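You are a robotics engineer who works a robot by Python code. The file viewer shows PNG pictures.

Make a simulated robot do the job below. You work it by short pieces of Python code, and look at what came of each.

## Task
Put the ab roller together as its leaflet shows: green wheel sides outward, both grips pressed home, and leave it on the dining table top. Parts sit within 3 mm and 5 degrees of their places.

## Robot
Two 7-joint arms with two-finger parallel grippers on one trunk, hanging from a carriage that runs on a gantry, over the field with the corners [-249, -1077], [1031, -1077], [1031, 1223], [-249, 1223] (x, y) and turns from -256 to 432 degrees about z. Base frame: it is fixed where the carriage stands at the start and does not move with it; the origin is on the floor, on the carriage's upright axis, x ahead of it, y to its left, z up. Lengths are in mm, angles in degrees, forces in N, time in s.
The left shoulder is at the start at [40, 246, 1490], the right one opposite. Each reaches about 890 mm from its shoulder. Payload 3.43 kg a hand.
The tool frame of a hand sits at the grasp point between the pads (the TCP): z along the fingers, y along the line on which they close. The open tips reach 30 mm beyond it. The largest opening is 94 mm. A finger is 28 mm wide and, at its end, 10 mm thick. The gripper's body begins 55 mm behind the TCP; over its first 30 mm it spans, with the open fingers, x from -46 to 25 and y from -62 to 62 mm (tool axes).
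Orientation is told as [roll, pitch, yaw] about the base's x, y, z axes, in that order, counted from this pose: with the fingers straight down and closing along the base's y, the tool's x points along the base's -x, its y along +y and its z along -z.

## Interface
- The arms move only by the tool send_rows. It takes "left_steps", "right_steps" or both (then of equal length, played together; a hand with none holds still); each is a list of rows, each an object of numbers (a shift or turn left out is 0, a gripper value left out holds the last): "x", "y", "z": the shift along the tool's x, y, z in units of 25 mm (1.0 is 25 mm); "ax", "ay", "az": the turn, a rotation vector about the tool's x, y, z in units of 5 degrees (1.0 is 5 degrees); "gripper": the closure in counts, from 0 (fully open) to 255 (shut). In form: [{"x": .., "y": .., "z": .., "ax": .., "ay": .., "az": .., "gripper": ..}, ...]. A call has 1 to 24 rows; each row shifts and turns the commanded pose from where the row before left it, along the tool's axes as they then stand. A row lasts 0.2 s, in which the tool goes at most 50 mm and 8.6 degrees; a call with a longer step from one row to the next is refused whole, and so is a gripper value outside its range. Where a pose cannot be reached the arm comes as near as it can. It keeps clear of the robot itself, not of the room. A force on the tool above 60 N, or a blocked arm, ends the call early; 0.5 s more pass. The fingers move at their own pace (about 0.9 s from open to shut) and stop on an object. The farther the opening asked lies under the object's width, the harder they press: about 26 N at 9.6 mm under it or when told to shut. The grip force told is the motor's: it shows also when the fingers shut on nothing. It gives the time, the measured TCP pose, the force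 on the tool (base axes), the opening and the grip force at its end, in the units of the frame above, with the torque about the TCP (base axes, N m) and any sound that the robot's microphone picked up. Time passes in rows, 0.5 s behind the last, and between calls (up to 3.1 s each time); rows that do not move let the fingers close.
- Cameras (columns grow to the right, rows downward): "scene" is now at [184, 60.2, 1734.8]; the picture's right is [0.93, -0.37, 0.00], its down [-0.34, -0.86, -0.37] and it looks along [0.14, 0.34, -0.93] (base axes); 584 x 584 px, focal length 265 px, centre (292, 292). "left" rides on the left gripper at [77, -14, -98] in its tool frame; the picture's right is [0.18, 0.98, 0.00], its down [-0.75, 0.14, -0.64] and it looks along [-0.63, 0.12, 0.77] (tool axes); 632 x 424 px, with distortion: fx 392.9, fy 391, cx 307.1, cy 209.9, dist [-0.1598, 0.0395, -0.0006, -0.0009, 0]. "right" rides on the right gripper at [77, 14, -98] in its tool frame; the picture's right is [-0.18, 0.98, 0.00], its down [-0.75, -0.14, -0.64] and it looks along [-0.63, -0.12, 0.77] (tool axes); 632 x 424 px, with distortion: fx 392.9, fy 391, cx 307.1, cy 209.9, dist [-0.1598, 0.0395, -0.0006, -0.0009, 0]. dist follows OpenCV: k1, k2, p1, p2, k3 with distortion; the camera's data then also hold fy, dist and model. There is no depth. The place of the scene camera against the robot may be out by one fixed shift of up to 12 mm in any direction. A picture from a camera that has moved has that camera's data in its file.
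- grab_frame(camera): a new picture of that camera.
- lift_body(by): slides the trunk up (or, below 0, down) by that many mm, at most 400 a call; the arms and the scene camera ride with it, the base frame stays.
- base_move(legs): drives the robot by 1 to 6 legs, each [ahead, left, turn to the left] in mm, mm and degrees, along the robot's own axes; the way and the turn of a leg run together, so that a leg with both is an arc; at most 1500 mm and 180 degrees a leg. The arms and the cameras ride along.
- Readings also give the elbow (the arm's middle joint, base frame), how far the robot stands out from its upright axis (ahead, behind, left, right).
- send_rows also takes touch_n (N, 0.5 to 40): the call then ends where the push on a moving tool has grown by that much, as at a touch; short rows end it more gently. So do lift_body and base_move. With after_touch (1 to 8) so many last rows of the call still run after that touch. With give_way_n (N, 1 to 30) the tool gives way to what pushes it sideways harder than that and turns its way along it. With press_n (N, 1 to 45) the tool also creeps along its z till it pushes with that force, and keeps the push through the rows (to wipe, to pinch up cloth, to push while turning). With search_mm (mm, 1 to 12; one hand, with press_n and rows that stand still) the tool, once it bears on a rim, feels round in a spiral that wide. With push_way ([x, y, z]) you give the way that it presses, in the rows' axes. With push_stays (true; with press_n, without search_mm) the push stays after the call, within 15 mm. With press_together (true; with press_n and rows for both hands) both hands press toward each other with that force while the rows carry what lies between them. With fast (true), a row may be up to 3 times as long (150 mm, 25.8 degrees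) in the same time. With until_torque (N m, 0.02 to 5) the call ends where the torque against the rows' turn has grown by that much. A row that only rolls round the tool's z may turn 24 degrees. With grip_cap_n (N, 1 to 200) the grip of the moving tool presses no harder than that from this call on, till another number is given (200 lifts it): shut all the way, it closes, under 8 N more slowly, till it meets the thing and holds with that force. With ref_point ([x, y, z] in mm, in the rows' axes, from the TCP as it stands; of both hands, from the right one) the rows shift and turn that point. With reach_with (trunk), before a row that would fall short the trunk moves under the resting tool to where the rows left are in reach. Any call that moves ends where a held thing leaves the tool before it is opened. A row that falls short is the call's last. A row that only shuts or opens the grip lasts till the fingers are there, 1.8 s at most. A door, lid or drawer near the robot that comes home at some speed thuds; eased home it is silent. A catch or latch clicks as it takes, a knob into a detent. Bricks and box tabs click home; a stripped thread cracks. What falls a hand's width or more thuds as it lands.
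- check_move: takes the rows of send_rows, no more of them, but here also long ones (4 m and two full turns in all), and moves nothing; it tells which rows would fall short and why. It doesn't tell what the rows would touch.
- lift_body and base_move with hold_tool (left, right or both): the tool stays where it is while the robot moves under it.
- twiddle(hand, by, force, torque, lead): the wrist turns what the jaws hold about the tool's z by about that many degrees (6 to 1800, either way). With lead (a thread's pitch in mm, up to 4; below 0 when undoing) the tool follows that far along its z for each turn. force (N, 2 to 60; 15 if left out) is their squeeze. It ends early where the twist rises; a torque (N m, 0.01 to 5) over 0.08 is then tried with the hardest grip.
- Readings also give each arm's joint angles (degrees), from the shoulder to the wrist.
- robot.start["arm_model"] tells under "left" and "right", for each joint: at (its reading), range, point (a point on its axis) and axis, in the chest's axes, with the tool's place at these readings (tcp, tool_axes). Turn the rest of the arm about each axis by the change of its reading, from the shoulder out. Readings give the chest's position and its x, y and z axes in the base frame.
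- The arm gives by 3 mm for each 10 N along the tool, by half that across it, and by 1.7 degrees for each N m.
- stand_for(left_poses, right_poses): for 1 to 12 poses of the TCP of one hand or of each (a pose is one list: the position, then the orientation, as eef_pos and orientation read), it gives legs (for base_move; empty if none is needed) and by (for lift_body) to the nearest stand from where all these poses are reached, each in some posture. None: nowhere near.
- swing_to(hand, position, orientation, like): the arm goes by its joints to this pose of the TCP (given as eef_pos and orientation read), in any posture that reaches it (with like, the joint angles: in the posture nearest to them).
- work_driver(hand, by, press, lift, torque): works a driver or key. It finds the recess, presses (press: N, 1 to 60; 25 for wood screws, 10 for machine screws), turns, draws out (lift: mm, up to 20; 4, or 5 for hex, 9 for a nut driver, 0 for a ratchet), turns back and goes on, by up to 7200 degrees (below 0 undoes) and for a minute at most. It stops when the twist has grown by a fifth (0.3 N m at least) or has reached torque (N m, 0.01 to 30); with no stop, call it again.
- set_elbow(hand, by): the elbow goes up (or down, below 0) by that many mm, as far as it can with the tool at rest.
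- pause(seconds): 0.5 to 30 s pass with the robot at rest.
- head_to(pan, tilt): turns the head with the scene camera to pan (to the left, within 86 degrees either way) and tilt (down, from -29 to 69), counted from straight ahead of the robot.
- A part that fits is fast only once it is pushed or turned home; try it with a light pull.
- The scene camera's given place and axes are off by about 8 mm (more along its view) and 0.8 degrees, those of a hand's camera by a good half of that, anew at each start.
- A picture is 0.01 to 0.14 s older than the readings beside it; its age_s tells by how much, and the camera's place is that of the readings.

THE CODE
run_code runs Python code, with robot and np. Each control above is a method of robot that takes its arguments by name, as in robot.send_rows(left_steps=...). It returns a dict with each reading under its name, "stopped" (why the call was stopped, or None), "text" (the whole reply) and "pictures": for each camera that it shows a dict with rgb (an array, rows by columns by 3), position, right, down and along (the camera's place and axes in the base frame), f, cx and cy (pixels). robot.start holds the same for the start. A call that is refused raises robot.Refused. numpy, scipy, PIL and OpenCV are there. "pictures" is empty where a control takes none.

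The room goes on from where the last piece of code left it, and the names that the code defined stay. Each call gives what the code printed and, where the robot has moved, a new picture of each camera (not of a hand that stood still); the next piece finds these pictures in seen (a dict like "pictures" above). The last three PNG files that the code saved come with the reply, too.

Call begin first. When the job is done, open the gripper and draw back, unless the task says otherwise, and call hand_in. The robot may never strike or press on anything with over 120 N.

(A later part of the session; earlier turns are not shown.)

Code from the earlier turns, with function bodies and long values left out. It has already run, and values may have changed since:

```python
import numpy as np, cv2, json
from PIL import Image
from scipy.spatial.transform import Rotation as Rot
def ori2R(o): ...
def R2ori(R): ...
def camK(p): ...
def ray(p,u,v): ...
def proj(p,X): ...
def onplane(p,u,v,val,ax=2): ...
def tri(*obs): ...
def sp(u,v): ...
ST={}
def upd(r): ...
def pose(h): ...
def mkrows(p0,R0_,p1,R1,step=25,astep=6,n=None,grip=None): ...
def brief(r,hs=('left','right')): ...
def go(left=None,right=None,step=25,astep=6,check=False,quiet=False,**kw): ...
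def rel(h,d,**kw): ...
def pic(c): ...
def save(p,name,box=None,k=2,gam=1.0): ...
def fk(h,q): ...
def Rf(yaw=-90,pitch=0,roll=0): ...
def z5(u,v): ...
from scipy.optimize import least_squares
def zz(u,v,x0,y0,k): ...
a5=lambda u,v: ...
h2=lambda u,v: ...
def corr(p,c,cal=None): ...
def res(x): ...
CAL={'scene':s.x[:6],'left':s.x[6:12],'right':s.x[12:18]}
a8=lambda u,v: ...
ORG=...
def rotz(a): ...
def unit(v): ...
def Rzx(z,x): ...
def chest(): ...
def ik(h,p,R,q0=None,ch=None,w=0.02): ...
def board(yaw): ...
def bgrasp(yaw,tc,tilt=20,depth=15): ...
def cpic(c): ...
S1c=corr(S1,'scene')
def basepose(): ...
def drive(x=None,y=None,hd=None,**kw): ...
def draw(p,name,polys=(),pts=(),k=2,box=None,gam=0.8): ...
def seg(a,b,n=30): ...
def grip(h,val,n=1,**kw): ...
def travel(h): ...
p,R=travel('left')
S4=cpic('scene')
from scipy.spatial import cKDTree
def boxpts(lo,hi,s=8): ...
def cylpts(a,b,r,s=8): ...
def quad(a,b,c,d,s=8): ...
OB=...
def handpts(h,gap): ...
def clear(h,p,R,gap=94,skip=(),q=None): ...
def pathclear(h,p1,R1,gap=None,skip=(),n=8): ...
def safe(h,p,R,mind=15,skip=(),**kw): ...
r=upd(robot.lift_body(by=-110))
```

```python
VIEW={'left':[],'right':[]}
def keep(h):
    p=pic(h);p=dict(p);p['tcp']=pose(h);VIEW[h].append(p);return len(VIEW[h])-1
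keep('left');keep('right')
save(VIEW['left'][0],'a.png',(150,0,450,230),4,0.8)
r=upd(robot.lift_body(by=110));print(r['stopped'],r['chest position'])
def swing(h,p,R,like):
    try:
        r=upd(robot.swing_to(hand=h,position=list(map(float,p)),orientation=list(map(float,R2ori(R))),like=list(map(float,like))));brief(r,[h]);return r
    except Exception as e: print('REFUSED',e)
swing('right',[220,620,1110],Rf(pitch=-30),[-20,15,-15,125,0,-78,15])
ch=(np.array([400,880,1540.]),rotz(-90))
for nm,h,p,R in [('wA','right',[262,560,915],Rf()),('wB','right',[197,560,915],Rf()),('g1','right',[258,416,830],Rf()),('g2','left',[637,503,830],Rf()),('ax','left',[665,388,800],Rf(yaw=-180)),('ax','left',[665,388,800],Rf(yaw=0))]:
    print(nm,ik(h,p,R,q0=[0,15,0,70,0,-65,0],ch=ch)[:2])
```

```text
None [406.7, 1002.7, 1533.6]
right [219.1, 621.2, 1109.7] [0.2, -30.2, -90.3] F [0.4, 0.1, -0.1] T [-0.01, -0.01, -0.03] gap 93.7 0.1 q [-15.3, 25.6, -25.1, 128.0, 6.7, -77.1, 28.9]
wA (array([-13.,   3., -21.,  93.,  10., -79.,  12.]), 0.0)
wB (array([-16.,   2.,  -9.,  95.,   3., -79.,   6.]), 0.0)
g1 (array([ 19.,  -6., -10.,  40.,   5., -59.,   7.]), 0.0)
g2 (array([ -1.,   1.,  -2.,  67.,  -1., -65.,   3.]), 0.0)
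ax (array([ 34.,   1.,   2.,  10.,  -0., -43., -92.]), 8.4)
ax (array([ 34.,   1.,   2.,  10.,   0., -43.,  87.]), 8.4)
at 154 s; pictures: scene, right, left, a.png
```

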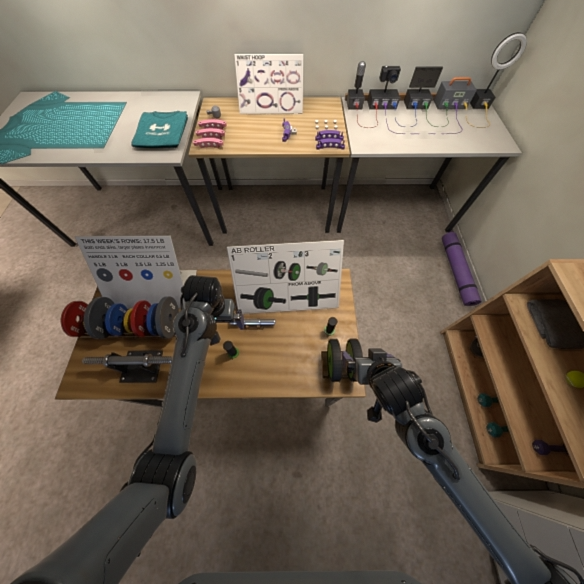

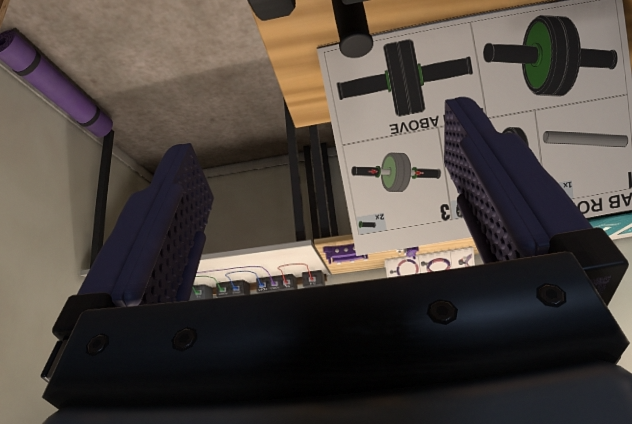

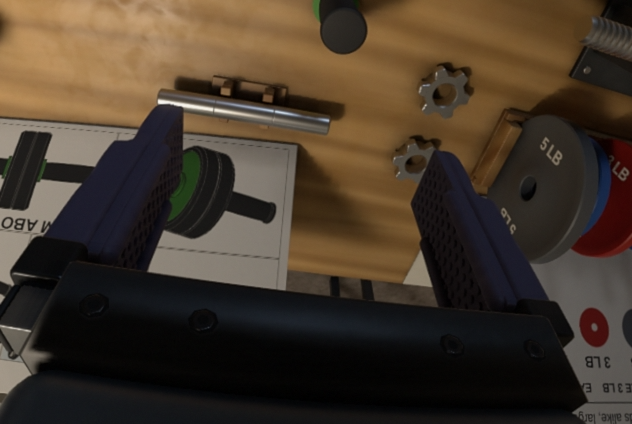

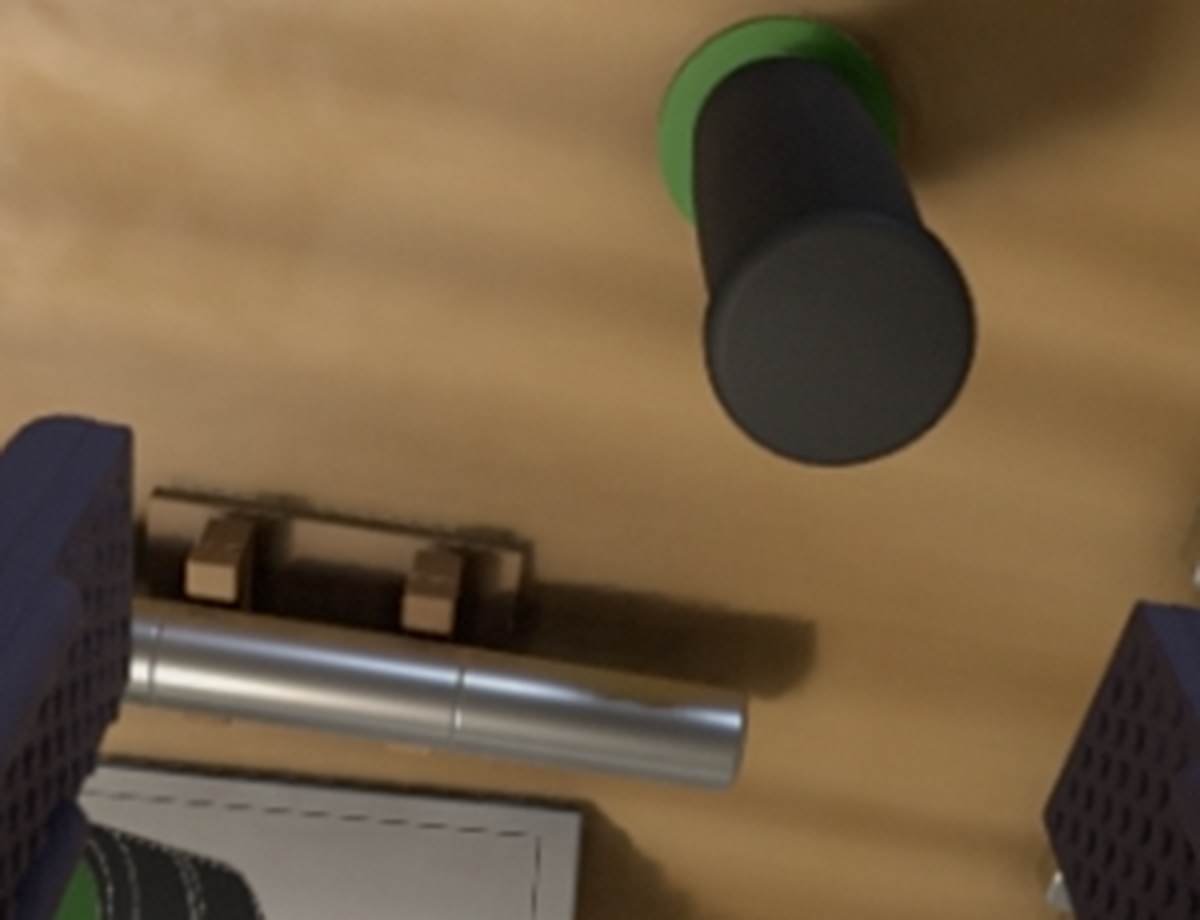

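```python
keep('left');keep('right')
swing('left',[600,600,1090],Rf(pitch=-35),[-15,12,-15,125,0,-72,15]);keep('left')
drive(400,930)
print(ST['left_eef_pos'],ST['right_eef_pos'])
for p,R in [([590,500,960],Rf(-110,-30)),([520,480,900],Rf(-90,-35)),([500,520,920],Rf(-70,-20,0)),([570,540,950],Rf(-125,-25)),([610,520,1000],Rf(-100,-30))]:
    r=safe('left',p,R,mind=20)
    if r is not None: keep('left')
Image.fromarray(np.vstack([np.hstack([v['rgb'] for v in VIEW['left'][-4:-2]]),np.hstack([v['rgb'] for v in VIEW['left'][-2:]])])).save('a.png')
```

```text
left [600.3, 600.4, 1090.1] [-0.2, -35.0, -90.0] F [-0.4, -0.8, -0.2] T [0.05, 0.0, 0.0] gap 93.8 0.0 q [-15.0, 26.1, -26.7, 123.1, 13.8, -67.8, 23.5]
base (array([400.4, 930. ]), np.float64(-90.20053440944962)) [592.7, 527.7, 1090.0] [213.3, 547.7, 1109.2]
[592.7, 527.7, 1090.0] [213.3, 547.7, 1109.2]
clear {('g2', 'fing'): 57}
every row is in reach
left [589.8, 499.8, 958.5] [-0.2, -30.2, -109.8] F [-0.1, 0.3, -0.3] T [0.02, -0.03, 0.01] gap 93.8 0.0 q [-10.5, 17.0, -14.8, 96.7, -19.1, -49.2, 20.4]
clear {('g2', 'fing'): 34}
every row is in reach
left [519.5, 479.2, 900.4] [0.4, -35.1, -90.5] F [0.2, -0.6, 0.5] T [-0.03, 0.01, -0.01] gap 93.8 0.0 q [-3.5, 6.2, -32.2, 78.1, 20.3, -40.0, 15.9]
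clear {('g2', 'fing'): 45}
every row is in reach
left [500.2, 518.8, 921.3] [-0.1, -19.6, -69.4] F [-1.4, 0.5, 0.5] T [0.05, -0.02, 0.04] gap 93.8 0.0 q [-2.7, -0.3, -34.1, 81.5, 39.7, -61.9, 16.4]
clear {('g2', 'fing'): 42}
every row is in reach
left [571.2, 541.1, 949.3] [0.2, -25.0, -125.5] F [0.4, 0.0, -0.6] T [-0.01, 0.0, 0.01] gap 93.8 0.1 q [-14.8, 6.5, -3.6, 97.9, -31.2, -55.9, 1.0]
clear {('g2', 'fing'): 53}
every row is in reach
left [608.4, 520.8, 1000.4] [-0.1, -29.9, -100.0] F [0.8, -0.5, 0.0] T [-0.01, -0.01, 0.01] gap 93.8 0.1 q [-19.1, 5.6, -5.0, 108.3, -9.2, -58.6, 6.9]
at 165 s; pictures: scene, right, left, a.png
```

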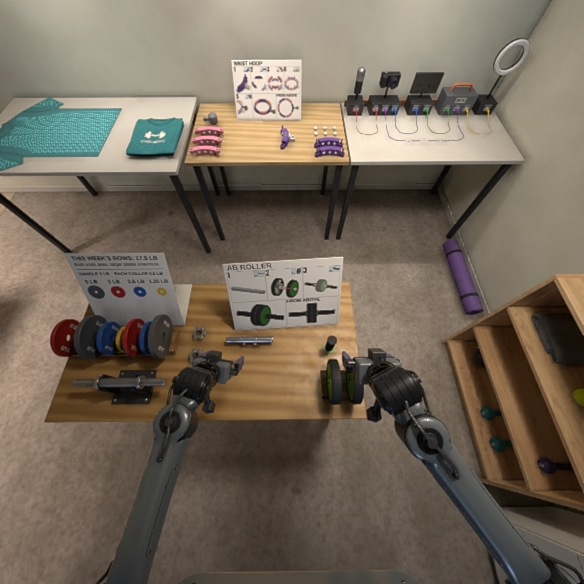

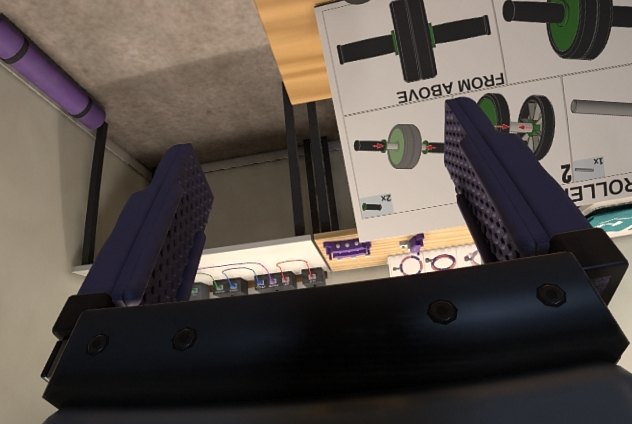

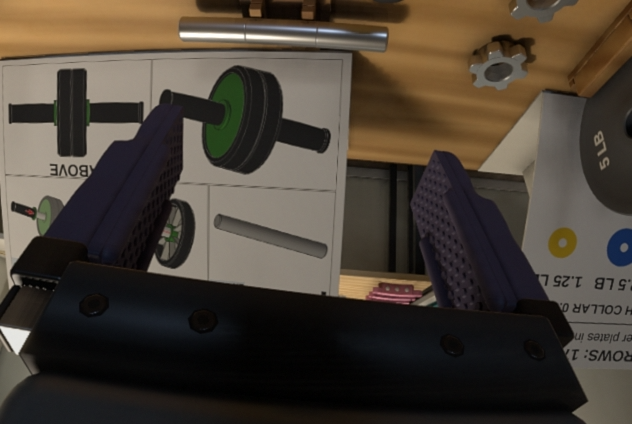

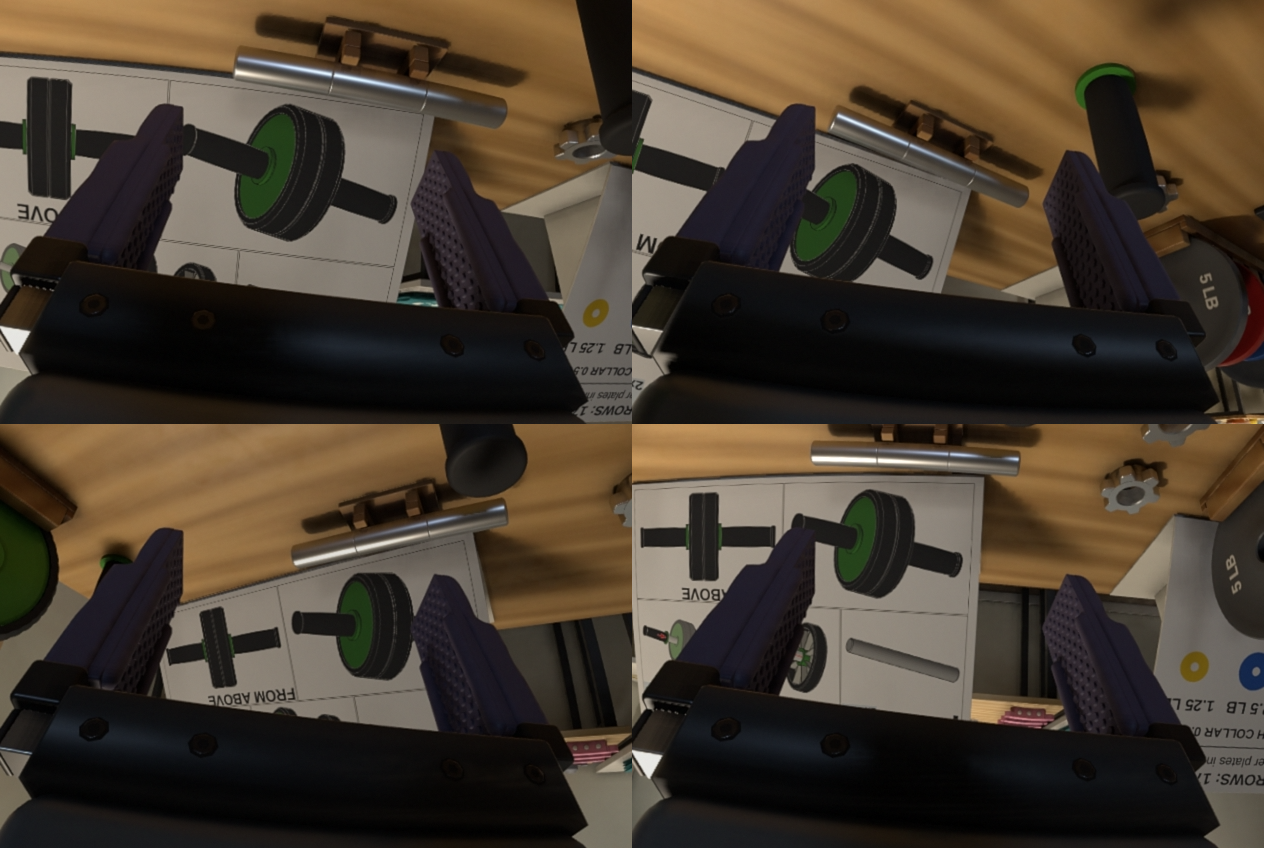

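```python
for p,R in [([470,560,960],Rf(-150,-30)),([400,560,890],Rf(-180,-40)),([380,580,910],Rf(-160,-20))]:
    r=safe('left',p,R,mind=20)
    if r is not None: print('view',keep('left'))
save(VIEW['left'][-2],'a.png',None,2,0.7)
save(VIEW['left'][-3],'b.png',None,2,0.7)
```

```text
every row is in reach
left [469.6, 560.4, 959.7] [0.4, -30.0, -150.3] F [-1.0, 0.3, 0.8] T [0.02, 0.03, 0.02] gap 93.8 0.0 q [-10.7, 6.6, -12.5, 95.3, -43.1, -52.5, -3.9]
view 8
every row is in reach
left [401.2, 559.0, 890.2] [0.0, -40.1, -179.7] F [0.0, 0.0, 0.1] T [-0.01, 0.0, 0.01] gap 93.8 0.2 q [7.5, 4.4, -19.9, 60.4, -55.2, -32.6, -24.3]
view 9
every row is in reach
left [381.6, 579.4, 910.3] [-0.2, -19.9, -159.8] F [0.6, -0.5, -0.2] T [0.0, 0.01, -0.01] gap 93.8 0.0 q [-1.1, 3.1, -31.7, 80.2, -28.1, -58.5, -11.2]
view 10
at 170 s; pictures: scene, left, a.png, b.png
```

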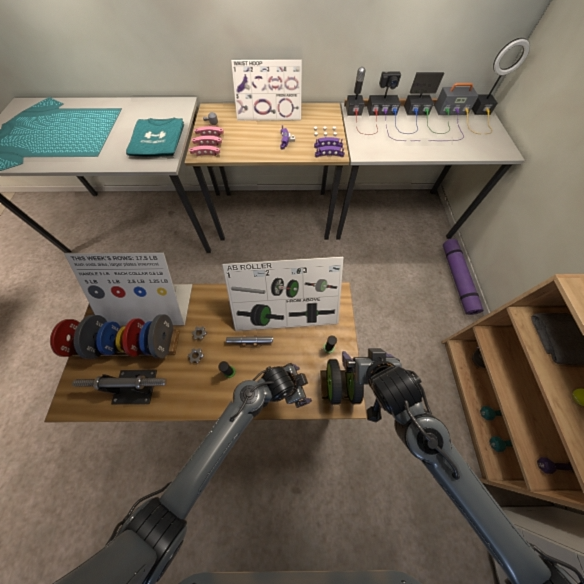

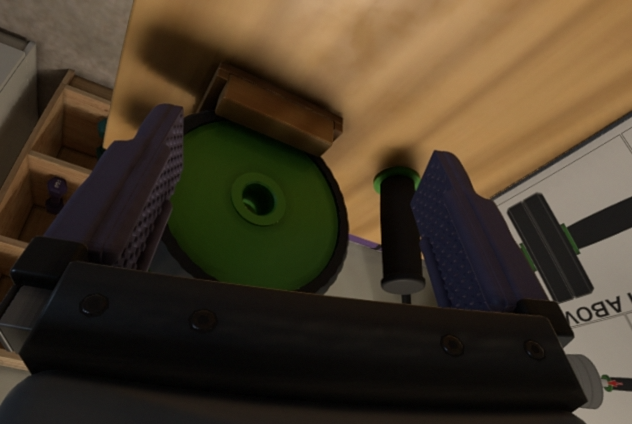

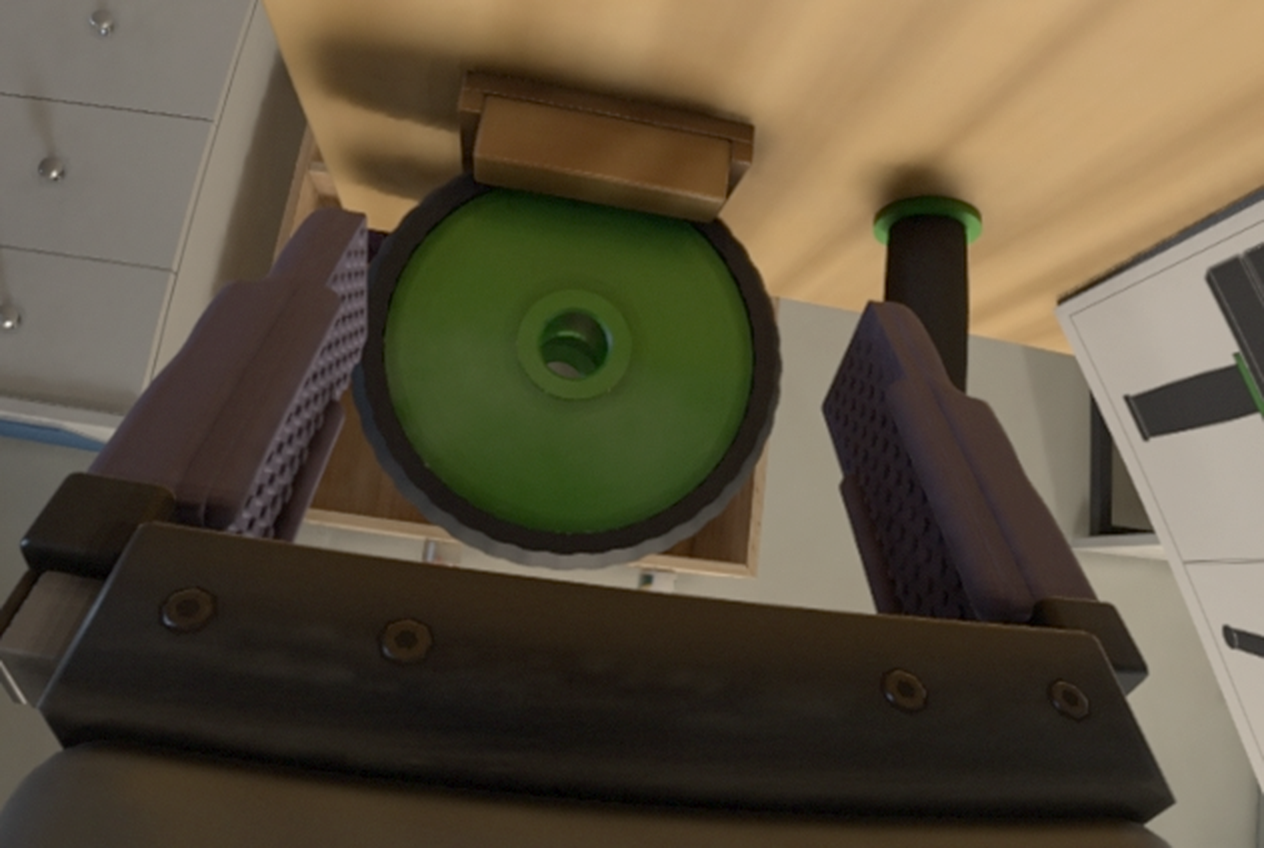

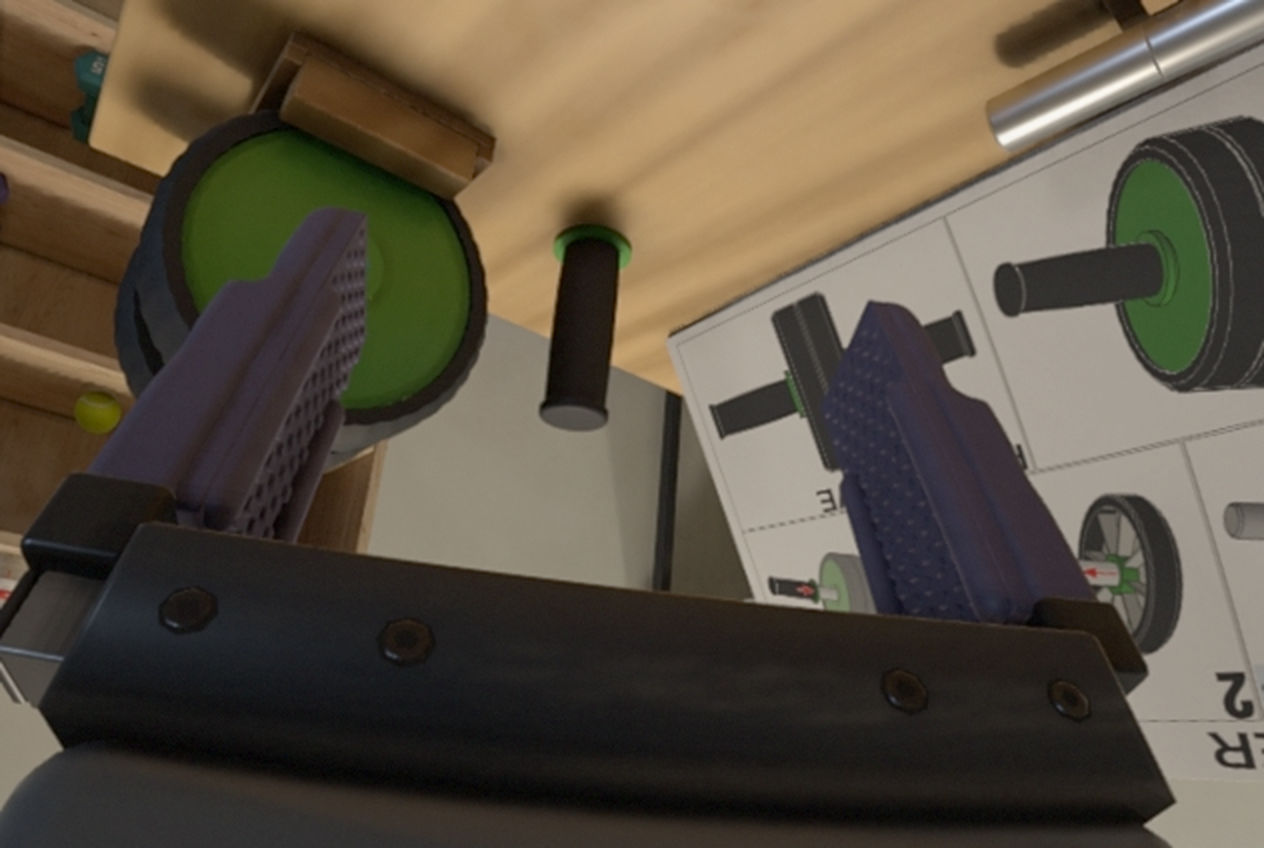

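```python
safe('left',[520,580,990],Rf(-110,-30))
safe('left',[700,600,1020],Rf(-90,-30))
for p,R in [([330,560,1030],Rf(-70,-20)),([400,520,960],Rf(-90,-25)),([440,500,900],Rf(-65,-30)),([440,520,930],Rf(-115,-20)),([400,560,1030],Rf(-80,-20)),([200,600,1040],Rf(-70,-20)),([40,600,1020],Rf(-50,-15)),([50,570,910],Rf(-10,-30)),([60,620,900],Rf(-35,-25))]:
    r=safe('right',p,R,mind=20)
    if r is None: break
    print('view',keep('right'))
Image.fromarray(np.vstack([np.hstack([v['rgb'] for v in VIEW['right'][i:i+2]]) for i in (2,4,6)])).save('a.png')
save(VIEW['right'][-2],'b.png',None,2,0.7)
```

```text
every row is in reach
left [518.0, 579.9, 990.7] [-0.2, -30.1, -110.1] F [0.6, 0.2, -0.9] T [0.01, -0.02, 0.02] gap 93.8 0.1 q [-22.6, 12.1, -23.5, 110.6, 3.0, -55.2, 3.8]
every row is in reach
left [700.4, 600.6, 1020.5] [0.1, -30.1, -90.2] F [-1.0, 0.3, 0.8] T [0.03, 0.01, 0.03] gap 93.8 0.2 q [-34.3, 12.7, 6.4, 119.9, -19.1, -53.9, 24.3]
clear {('wA', 'fing'): 55}
every row is in reach
right [328.5, 559.8, 1030.6] [-0.3, -20.2, -69.6] F [-0.7, -0.5, 0.4] T [0.02, -0.04, -0.01] gap 93.7 0.1 q [-7.9, 13.9, -34.4, 110.6, -3.6, -76.8, 20.5]
view 2
clear {('wA', 'fing'): 37}
every row is in reach
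right [402.4, 519.5, 960.2] [0.0, -24.7, -90.0] F [0.5, 0.1, 0.3] T [0.0, 0.01, 0.0] gap 93.7 0.1 q [9.7, 8.7, -59.7, 84.7, 23.3, -67.9, 37.8]
view 3
every row is in reach
right [439.9, 502.6, 900.9] [0.5, -30.2, -65.5] F [-0.4, 0.6, 0.3] T [-0.01, -0.01, -0.02] gap 93.7 0.1 q [11.9, 6.0, -57.2, 69.6, 4.3, -45.4, 30.9]
view 4
every row is in reach
right [438.0, 518.7, 930.1] [-0.1, -20.4, -115.1] F [0.6, 0.2, 0.2] T [-0.02, -0.04, 0.02] gap 93.7 0.0 q [13.2, -6.6, -59.6, 63.5, 38.0, -69.9, 48.0]
view 5
every row is in reach
right [402.1, 559.9, 1028.8] [0.2, -19.8, -80.1] F [0.4, 0.2, 0.1] T [0.03, -0.03, -0.01] gap 93.7 0.0 q [5.4, 12.0, -57.2, 102.3, 24.4, -81.0, 23.9]
view 6
clear {('wA', 'fing'): 57}
every row is in reach
right [198.5, 600.1, 1040.2] [0.2, -20.2, -69.7] F [-0.3, 0.0, 0.8] T [0.03, -0.01, -0.02] gap 93.7 0.0 q [-27.9, -9.0, 5.0, 122.3, -18.3, -75.4, -11.6]
view 7
every row is in reach
right [41.0, 600.6, 1022.2] [-0.3, -14.9, -50.0] F [-0.4, -0.1, 0.1] T [-0.01, 0.01, 0.0] gap 93.7 0.0 q [-16.3, 49.9, -4.3, 108.7, -64.3, -35.6, 49.7]
view 8
every row is in reach
right [50.3, 568.0, 910.0] [0.4, -30.0, -10.0] F [0.0, 0.2, -0.5] T [0.0, 0.01, 0.02] gap 93.7 0.0 q [6.0, 42.8, -23.6, 66.7, -62.4, -7.4, -9.8]
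view 9
every row is in reach
right [58.7, 620.0, 900.0] [-0.5, -25.0, -35.2] F [-0.3, -0.1, -0.9] T [0.0, -0.02, -0.02] gap 93.7 0.0 q [-16.6, 41.9, -12.8, 86.8, -44.1, -19.2, 10.4]
view 10
at 193 s; pictures: scene, right, left, a.png, b.png
```

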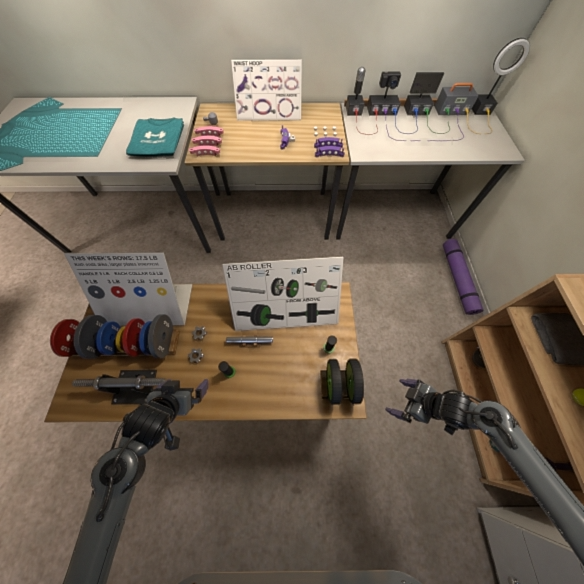

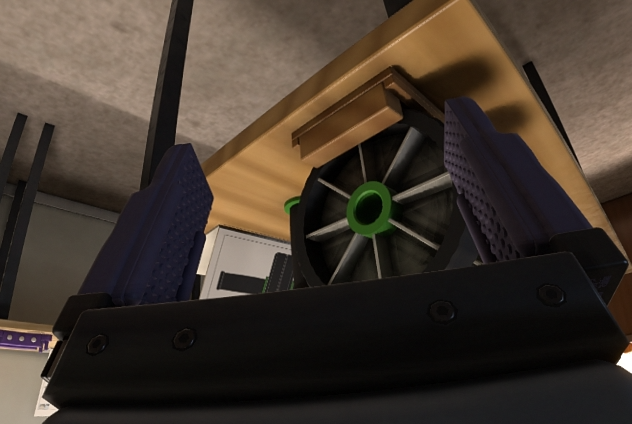

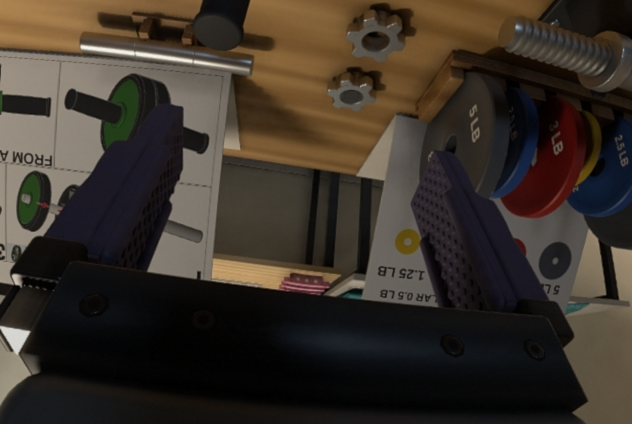

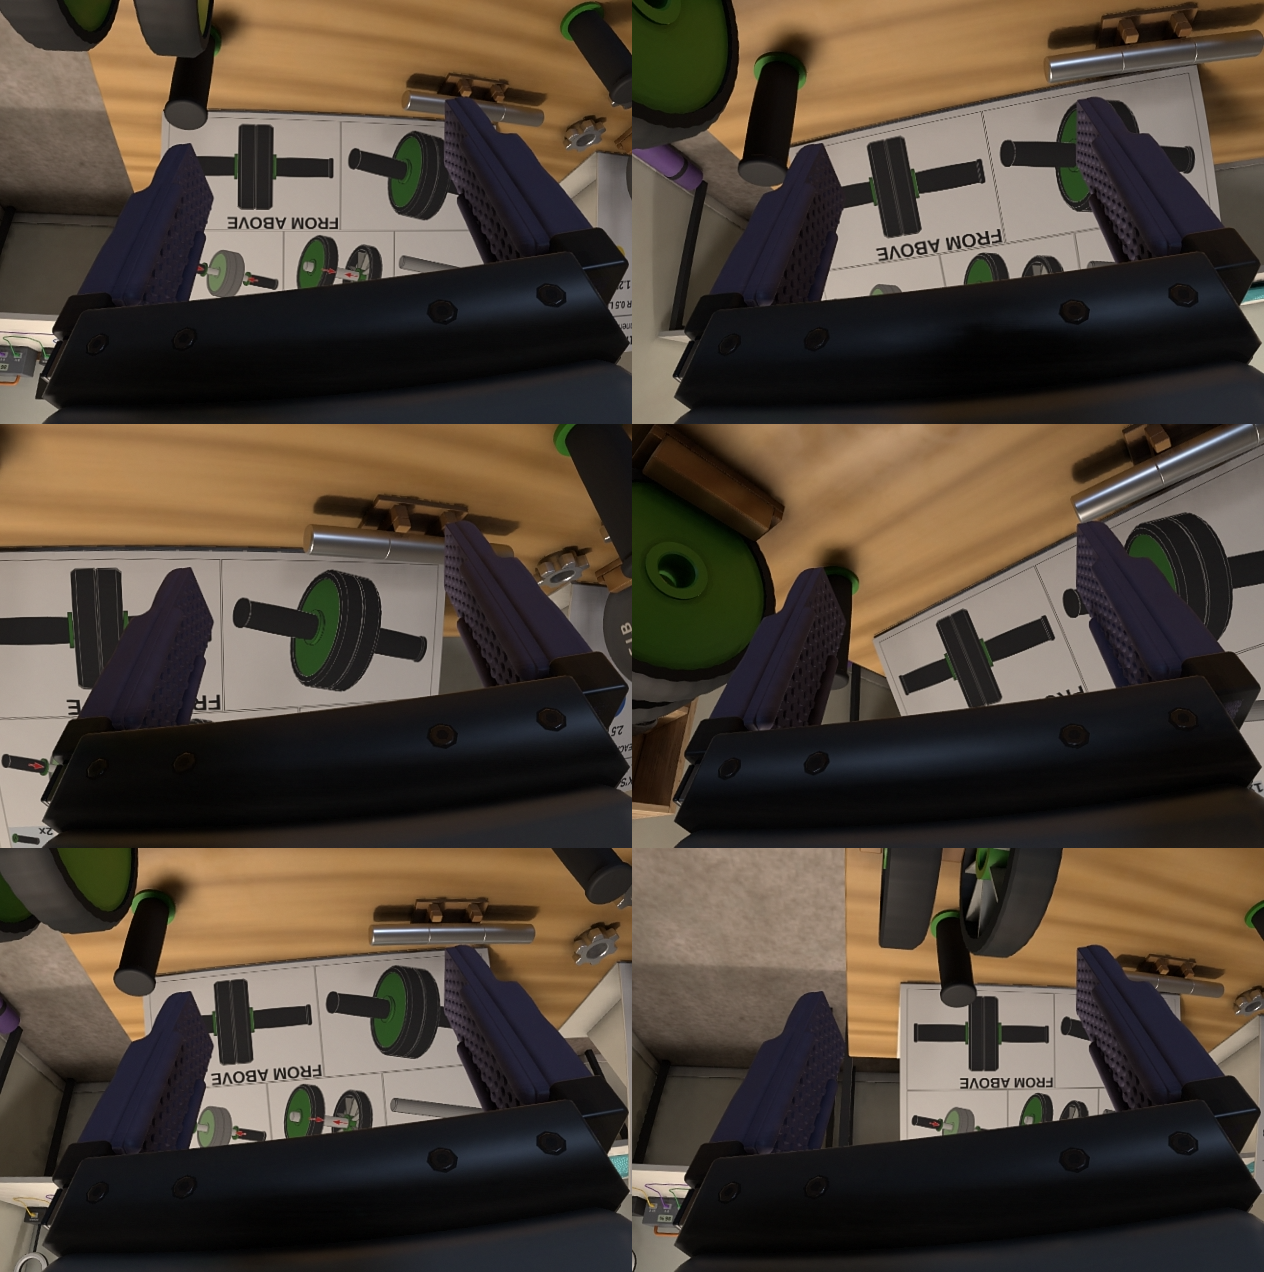

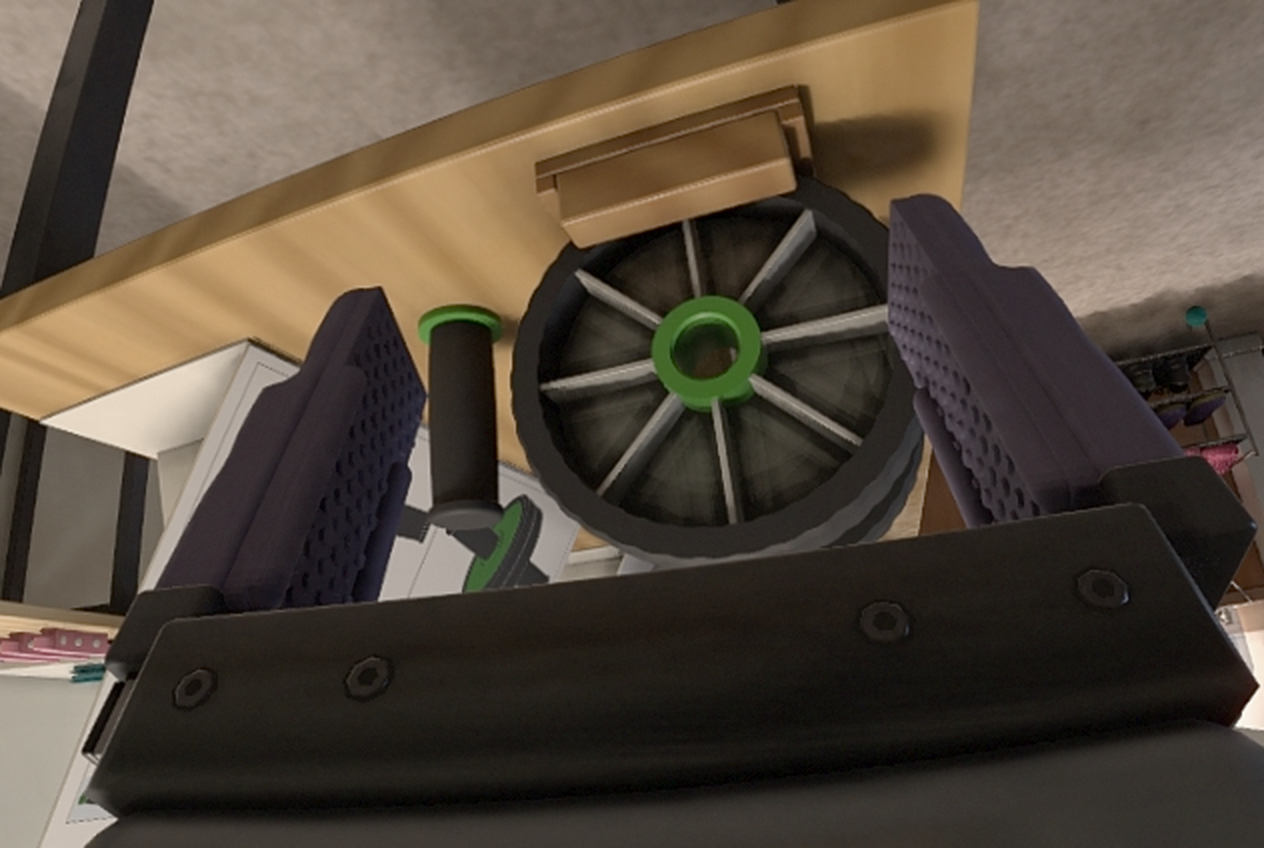

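```python
for h in VIEW:
    o=[]
    for v in VIEW[h]:
        K,D,R,t=camK(v);p,Rt_=v['tcp'];o.append(np.r_[Rt_.T@(t-p),Rt_.T@R[:,2]*57.3,Rt_.T@R[:,0]*57.3])
    o=np.array(o);print(h,o.mean(0),o.std(0))
GM={}
GM['left']=[[(0,424),(0,290),(10,255),(40,225),(60,185),(100,135),(130,128),(150,96),(190,98),(192,200),(160,265),(430,295),(405,205),(428,142),(462,146),(480,185),(505,195),(550,290),(582,305),(600,424)]]
GM['right']=[[(35,424),(35,360),(58,290),(75,280),(120,185),(145,172),(168,138),(198,138),(222,200),(200,290),(478,255),(438,175),(438,92),(478,90),(500,125),(525,127),(590,220),(632,232),(632,424)]]
def gmask(h):
    m=np.full((424,632),255,np.uint8);cv2.fillPoly(m,[np.array(GM[h][0],np.int32)],0);return m
O_=np.array([211,314,764.]);w_,d_,n_=board(4.0);u_=-d_
gx,gy=np.meshgrid(np.arange(0,420,0.75),np.arange(0,300,0.75))
def rect(p,h):
    X=O_+gx[...,None]*w_+gy[...,None]*u_
    K,D,R,t=camK(p);Xc=(X.reshape(-1,3)-t)@R
    ok=((Xc[:,2]>10)&(np.linalg.norm(Xc[:,:2],axis=1)<1.3*Xc[:,2])).reshape(gx.shape)
    uv=proj(p,X.reshape(-1,3)).reshape(*gx.shape,2).astype(np.float32)
    g=cv2.cvtColor(p['rgb'],cv2.COLOR_RGB2GRAY).astype(np.float32)
    return cv2.remap(g,uv[...,0],uv[...,1],cv2.INTER_CUBIC),(cv2.remap(gmask(h),uv[...,0],uv[...,1],cv2.INTER_NEAREST)>0)&ok,uv
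ALL=[(h,i,v) for h in VIEW for i,v in enumerate(VIEW[h])]
RC=[rect(corr(v,h),h) for h,i,v in ALL]
print([ (a[0][0],a[1],round(r[1].mean(),2)) for a,r in zip(ALL,RC)])
tracks=[];taken=np.zeros(gx.shape,np.uint8);W=16;SR=12
for ref in [k for k,a in enumerate(ALL) if (a[0],a[1]) in [('right',6),('right',2),('left',7),('right',1),('left',3)]]:
    g,m,uv=RC[ref];mm=cv2.erode(m.astype(np.uint8),np.ones((2*W+3,2*W+3),np.uint8),borderValue=0)*(taken==0)
    cs=cv2.goodFeaturesToTrack(cv2.GaussianBlur(g,(0,0),1.5),60,0.05,18,mask=mm.astype(np.uint8),blockSize=9)
    if cs is None: continue
    for c in cs[:,0].astype(int):
        x,y=c
        if min(x,y)<W+SR or x>=g.shape[1]-W-SR or y>=g.shape[0]-W-SR: continue
        T_=g[y-W:y+W+1,x-W:x+W+1];tr=[]
        for k,(g2,m2,uv2) in enumerate(RC):
            if not m2[y-W-4:y+W+5,x-W-4:x+W+5].all(): continue
            s_=cv2.matchTemplate(g2[y-W-SR:y+W+SR+1,x-W-SR:x+W+SR+1],T_,cv2.TM_CCOEFF_NORMED)
            j,i=np.unravel_index(s_.argmax(),s_.shape)
            if s_[j,i]<0.9 or min(i,j)==0 or max(i,j)==2*SR: continue
            dx=.5*(s_[j,i-1]-s_[j,i+1])/(s_[j,i-1]-2*s_[j,i]+s_[j,i+1]);dy=.5*(s_[j-1,i]-s_[j+1,i])/(s_[j-1,i]-2*s_[j,i]+s_[j+1,i])
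            q=(float(x+i-SR+dx),float(y+j-SR+dy))
            tr.append((k,np.array([cv2.getRectSubPix(np.ascontiguousarray(uv2[...,a]),(1,1),q)[0,0] for a in(0,1)])))
        if len(tr)>=4: tracks.append((np.array([x,y])*0.75,tr));cv2.circle(taken,(int(x),int(y)),14,1,-1)
print(len(tracks),sum(len(t[1]) for t in tracks),np.bincount([k for t in tracks for k,_ in t[1]],minlength=len(ALL)))
```

```text
left [ 75.59 -13.9  -98.09 -36.15   6.81  43.93  10.55  56.32  -0.05] [0.86 0.84 0.61 0.06 0.12 0.06 0.11 0.02 0.11]
right [ 76.31  14.6  -98.16 -36.13  -6.79  43.96 -10.56  56.32   0.02] [0.94 0.94 0.49 0.04 0.07 0.04 0.07 0.01 0.07]
[('l', 0, np.float64(0.09)), ('l', 1, np.float64(0.25)), ('l', 2, np.float64(0.78)), ('l', 3, np.float64(0.43)), ('l', 4, np.float64(0.35)), ('l', 5, np.float64(0.18)), ('l', 6, np.float64(0.37)), ('l', 7, np.float64(0.57)), ('l', 8, np.float64(0.37)), ('l', 9, np.float64(0.11)), ('l', 10, np.float64(0.12)), ('r', 0, np.float64(0.09)), ('r', 1, np.float64(0.78)), ('r', 2, np.float64(0.46)), ('r', 3, np.float64(0.37)), ('r', 4, np.float64(0.37)), ('r', 5, np.float64(0.27)), ('r', 6, np.float64(0.44)), ('r', 7, np.float64(0.36)), ('r', 8, np.float64(0.19)), ('r', 9, np.float64(0.18)), ('r', 10, np.float64(0.1))]
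45 308 [ 1  9 38 19 14  3 18 19  8  0  2  0 32 33 28 15 11 30 25  3  0  0]
at 193 s; pictures: none, as the robot has not moved
```

```python
CAMT={'left':np.array([76.5,-14,-98.]),'right':np.array([76.5,14.3,-98.])}
def avgcam(v,h):
    q=dict(v)
    if 'tcp' in v:
        p,R=v['tcp'];q['position']=0.5*(np.array(v['position'])+p+R@CAMT[h])
    return q
nv=len(ALL);nt=len(tracks)
byv={k:[(ti,uv) for ti,t in enumerate(tracks) for kk,uv in t[1] if kk==k] for k in range(nv)}
AV=[avgcam(v,h) for h,i,v in ALL]
def res2(x,full=False):
    cal={'left':x[:6],'right':x[6:12]};pl=x[12:15];dv=x[15:15+6*nv].reshape(nv,6);P2=x[15+6*nv:].reshape(nt,2)
    X=O_+P2[:,:1]*w_+P2[:,1:]*u_+(pl[0]+pl[1]*(P2[:,:1]-210)/100+pl[2]*(P2[:,1:]-150)/100)*n_
    o=[]
    for k in range(nv):
        if not byv[k]: continue
        h=ALL[k][0];pc=corr(AV[k],h,{h:cal[h]+dv[k]})
        o.append(((proj(pc,X[[a for a,_ in byv[k]]])-np.array([b for _,b in byv[k]]))/0.25).ravel())
    if full: return np.concatenate(o)*.25
    o+=[x[:3]/.5,x[3:6]/4,x[6:9]/.5,x[9:12]/4,(dv[:,:3]/0.06).ravel(),(dv[:,3:]/0.5).ravel()]
    return np.concatenate(o)
x0=np.r_[CAL['left'],CAL['right'],np.zeros(3+6*nv),np.array([t[0] for t in tracks]).ravel()]
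s=least_squares(res2,x0,loss='soft_l1',max_nfev=25)
cov=np.linalg.pinv(s.jac.T@s.jac)
print(s.x[:12].reshape(2,6),np.sqrt(np.diag(cov))[:12].reshape(2,6),s.x[12:15],np.sqrt(np.mean(res2(s.x,True)**2)))
DV=s.x[15:15+6*nv].reshape(nv,6);print(DV.std(0))
CAL['left']=s.x[:6];CAL['right']=s.x[6:12]
V={(h[0],i):corr(AV[k],h,{h:CAL[h]+DV[k]}) for k,(h,i,v) in enumerate(ALL)}
```

```text
[[ 0.53  0.48 -0.41 -0.86  1.16 -1.65]
 [ 0.09 -0.27 -0.2  -1.94  2.5   1.34]] [[0.12 0.13 0.09 0.91 1.51 1.12]
 [0.1  0.12 0.1  1.13 1.55 1.06]] [ 5.03 -0.38  0.2 ] 0.08922870417298465
[0.04 0.12 0.03 0.67 0.3  0.33]
at 193 s; pictures: none, as the robot has not moved
```

```python
print('hubA',tri((V['l',9],*h2(575,345)),(V['l',10],259,198),(V['r',5],43,146)))
print('hubB',tri((V['r',9],*h2(703,347)),(V['r',10],368,209)))
print('ax-',tri((V['l',4],236,63),(V['l',7],181,28),(V['r',6],372,87),(V['r',3],416,68)))
print('ax+',tri((V['l',4],505,113),(V['l',7],386,38),(V['r',6],533,87),(V['l',0],335,185)))
print('g1',tri((V['l',8],*h2(574,415)),(V['l',10],403,285),(V['r',3],130,172),(V['r',6],135,134)))
print('g2',tri((V['l',0],360,84),(V['l',1],343,31),(V['l',6],486,36)))
def basis(a):
    a=unit(a);x=unit(np.cross(a,[0,0,1]) if abs(a[2])<.9 else np.cross(a,[0,1,0]));return a,x,np.cross(a,x)
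def circ(c,a,r,n=48,t0=0,t1=360):
    a,x,y=basis(a);t=np.radians(np.linspace(t0,t1,n));return np.array(c,float)+r*(np.outer(np.cos(t),x)+np.outer(np.sin(t),y))
def sil(p,A,B,r,n=20):
    A=np.array(A,float);B=np.array(B,float);a=unit(B-A);v=np.array(p['position'])-A;v-=a*(v@a);d=np.linalg.norm(v);v/=d;s_=np.cross(a,v)
    return [seg(A,B,n)+r*(v*r/d+sg*s_*np.sqrt(1-(r/d)**2)) for sg in(1,-1)]
from scipy.ndimage import map_coordinates,gaussian_filter
def edgefit(model,x0,views,srs=(5,3,2),prior=None,masks=None,thr=2.0,verbose=True):
    x=np.array(x0,float)
    ims=[gaussian_filter(255*(v['rgb']/255.)**0.7,(0.7,0.7,0)) for v in views]
    for sr in srs:
        M=[]
        for vi,v in enumerate(views):
            uvs=[proj(v,c) for c in model(x,v,vi)]
            uv=np.vstack(uvs);tg=np.vstack([np.gradient(u,axis=0) for u in uvs]);nr=np.c_[-tg[:,1],tg[:,0]];nr/=np.linalg.norm(nr,axis=1,keepdims=True)+1e-9
            H,W_=v['rgb'].shape[:2]
            ok=(uv[:,0]>sr+1)&(uv[:,0]<W_-sr-2)&(uv[:,1]>sr+1)&(uv[:,1]<H-sr-2)
            if masks is not None and masks[vi] is not None: ok&=masks[vi][np.clip(uv[:,1],0,H-1).astype(int),np.clip(uv[:,0],0,W_-1).astype(int)]>0
            ts=np.arange(-sr,sr+.01,.25);Pp=uv[:,None]+nr[:,None]*ts[None,:,None]
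            pr=np.stack([map_coordinates(ims[vi][...,c],[Pp[...,1],Pp[...,0]],order=1,mode='nearest') for c in range(3)],-1)
            g=np.linalg.norm(np.gradient(pr,0.25,axis=1),axis=2);g=gaussian_filter(g,(0,1.5))
            j=g.argmax(1);ok&=(j>0)&(j<len(ts)-1)&(g.max(1)>thr)
            M.append((ok,nr,uv+nr*ts[j][:,None]))
        def f(xx):
            o=[(((proj(v,np.vstack(model(xx,v,vi)))-M[vi][2])*M[vi][1]).sum(1))[M[vi][0]]/0.4 for vi,v in enumerate(views)]
            if prior is not None: o.append((xx-np.array(x0))/np.array(prior))
            return np.concatenate(o)
        s_=least_squares(f,x,loss='cauchy',x_scale='jac');x=s_.x
    if verbose: print('fit',x.round(2),'n',[int(m[0].sum()) for m in M],'med px',round(float(np.median(np.abs(s_.fun))*.4),2))
    return x
def show(model,x,views,name,pad=25,size=420):
    tiles=[]
    for vi,v in enumerate(views):
        cs=model(x,v,vi);uv=proj(v,np.vstack(cs));H,W_=v['rgb'].shape[:2]
        lo=np.clip(uv.min(0)-pad,0,[W_-30,H-30]);hi=np.clip(uv.max(0)+pad,lo+30,[W_,H]);box=[int(lo[0]),int(lo[1]),int(hi[0]),int(hi[1])]
        k=size/max(box[2]-box[0],box[3]-box[1]);draw(v,'_t.png',cs,k=k,box=box,gam=.65);im=np.array(Image.open('_t.png'))
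        t=np.zeros((size,size,3),np.uint8);t[:im.shape[0],:im.shape[1]]=im[:size,:size];tiles.append(t)
    nc=min(3,len(tiles))
    while len(tiles)%nc: tiles.append(tiles[0]*0)
    import os;os.remove('_t.png')
    Image.fromarray(np.vstack([np.hstack(tiles[i:i+nc]) for i in range(0,len(tiles),nc)])).save(name)
MK={'l':gmask('left'),'r':gmask('right')}
```

```text
hubA (array([277.8, 555.5, 846.5]), [0.9, 0.3, 0.6])
hubB (array([177.7, 558.8, 846.9]), [0.0, 0.0])
ax- (array([477.7, 392.2, 793.6]), [0.3, 0.1, 1.0, 0.8])
ax+ (array([656.3, 393.6, 794.2]), [2.3, 1.3, 2.2, 0.9])
g1 (array([259.1, 416.7, 866. ]), [1.0, 0.8, 0.7, 0.5])
g2 (array([638.7, 504.6, 858.3]), [0.1, 0.2, 0.2])
at 193 s; pictures: none, as the robot has not moved
```

```python
def vs(keys): return [V[k] for k in keys],[MK[k[0]] for k in keys]
def mhub(x,v,vi):
    a=[1,x[3],x[4]];return [circ(x[:3],a,x[5]),circ(x[:3],a,x[6]),circ(x[:3]-unit(a)*x[8],a,x[7],90,-20,200)]
vv,mm=vs([('l',9),('l',10),('r',5),('l',8),('r',3)])
xA=edgefit(mhub,[277.8,555.5,846.5,0,0,13,21,70,2],vv,masks=mm,prior=[5,5,5,.1,.1,3,3,5,5]);show(mhub,xA,vv,'a.png')
def mgrip(x,v,vi):
    b=np.array([x[0],x[1],x[2]]);t=np.array([x[0],x[1],x[3]]);d=np.array(v['position'])-b
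    a,e1,e2=basis([0,0,1]);ph=np.degrees(np.arctan2(d@e2,d@e1))
    return [circ(t,[0,0,1],x[4],24,ph+100,ph+260),circ(b,[0,0,1],x[5],30,ph-90,ph+90)]+sil(v,b+[0,0,20],t-[0,0,20],x[6])
vv,mm=vs([('l',8),('l',10),('r',3),('r',6),('r',9),('r',2)])
xg1=edgefit(mgrip,[259,416.7,762,866,17,21,15],vv,masks=mm);show(mgrip,xg1,vv,'b.png')
vv,mm=vs([('l',0),('l',5),('r',2),('l',1),('l',6)])
xg2=edgefit(mgrip,[638.7,503,762,866,17,21,15],vv,masks=mm,srs=(7,4,2))
def maxle(x,v,vi):
    A=x[:3];B=x[3:6];a,e1,e2=basis(B-A);d=np.array(v['position'])-A;ph=np.degrees(np.arctan2(d@e2,d@e1))
    return sil(v,A+a*5,B-a*5,x[6],40)+[circ(A,a,x[6]-.5,14,*((ph-70,ph+70) if d@a>0 else (ph+110,ph+250))),circ(B,a,x[6]-.5,14,*((ph-70,ph+70) if (v['position']-B)@a<0 else (ph+110,ph+250)))]
vv,mm=vs([('l',4),('l',6),('l',7),('r',6),('r',3),('r',4),('l',0),('l',5),('l',3)])
xax=edgefit(maxle,[476,392.5,794,657,393,794,11],vv,masks=mm);show(maxle,xax,vv[:6],'c.png')
```

```text
fit [278.8  555.59 847.13   0.01   0.    11.29  18.51  69.59   0.47] n [78, 110, 76, 55, 41] med px 0.42
fit [258.51 416.46 763.1  867.75  16.48  21.85  16.57] n [91, 55, 78, 91, 37, 73] med px 0.29
fit [637.56 506.28 761.82 865.94  17.33  21.97  16.65] n [87, 64, 60, 61, 28] med px 0.24
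fit [476.96 388.45 790.47 656.22 388.83 789.68  10.92] n [100, 80, 82, 79, 85, 56, 56, 94, 83] med px 0.22
at 193 s; pictures: a.png, b.png, c.png
```

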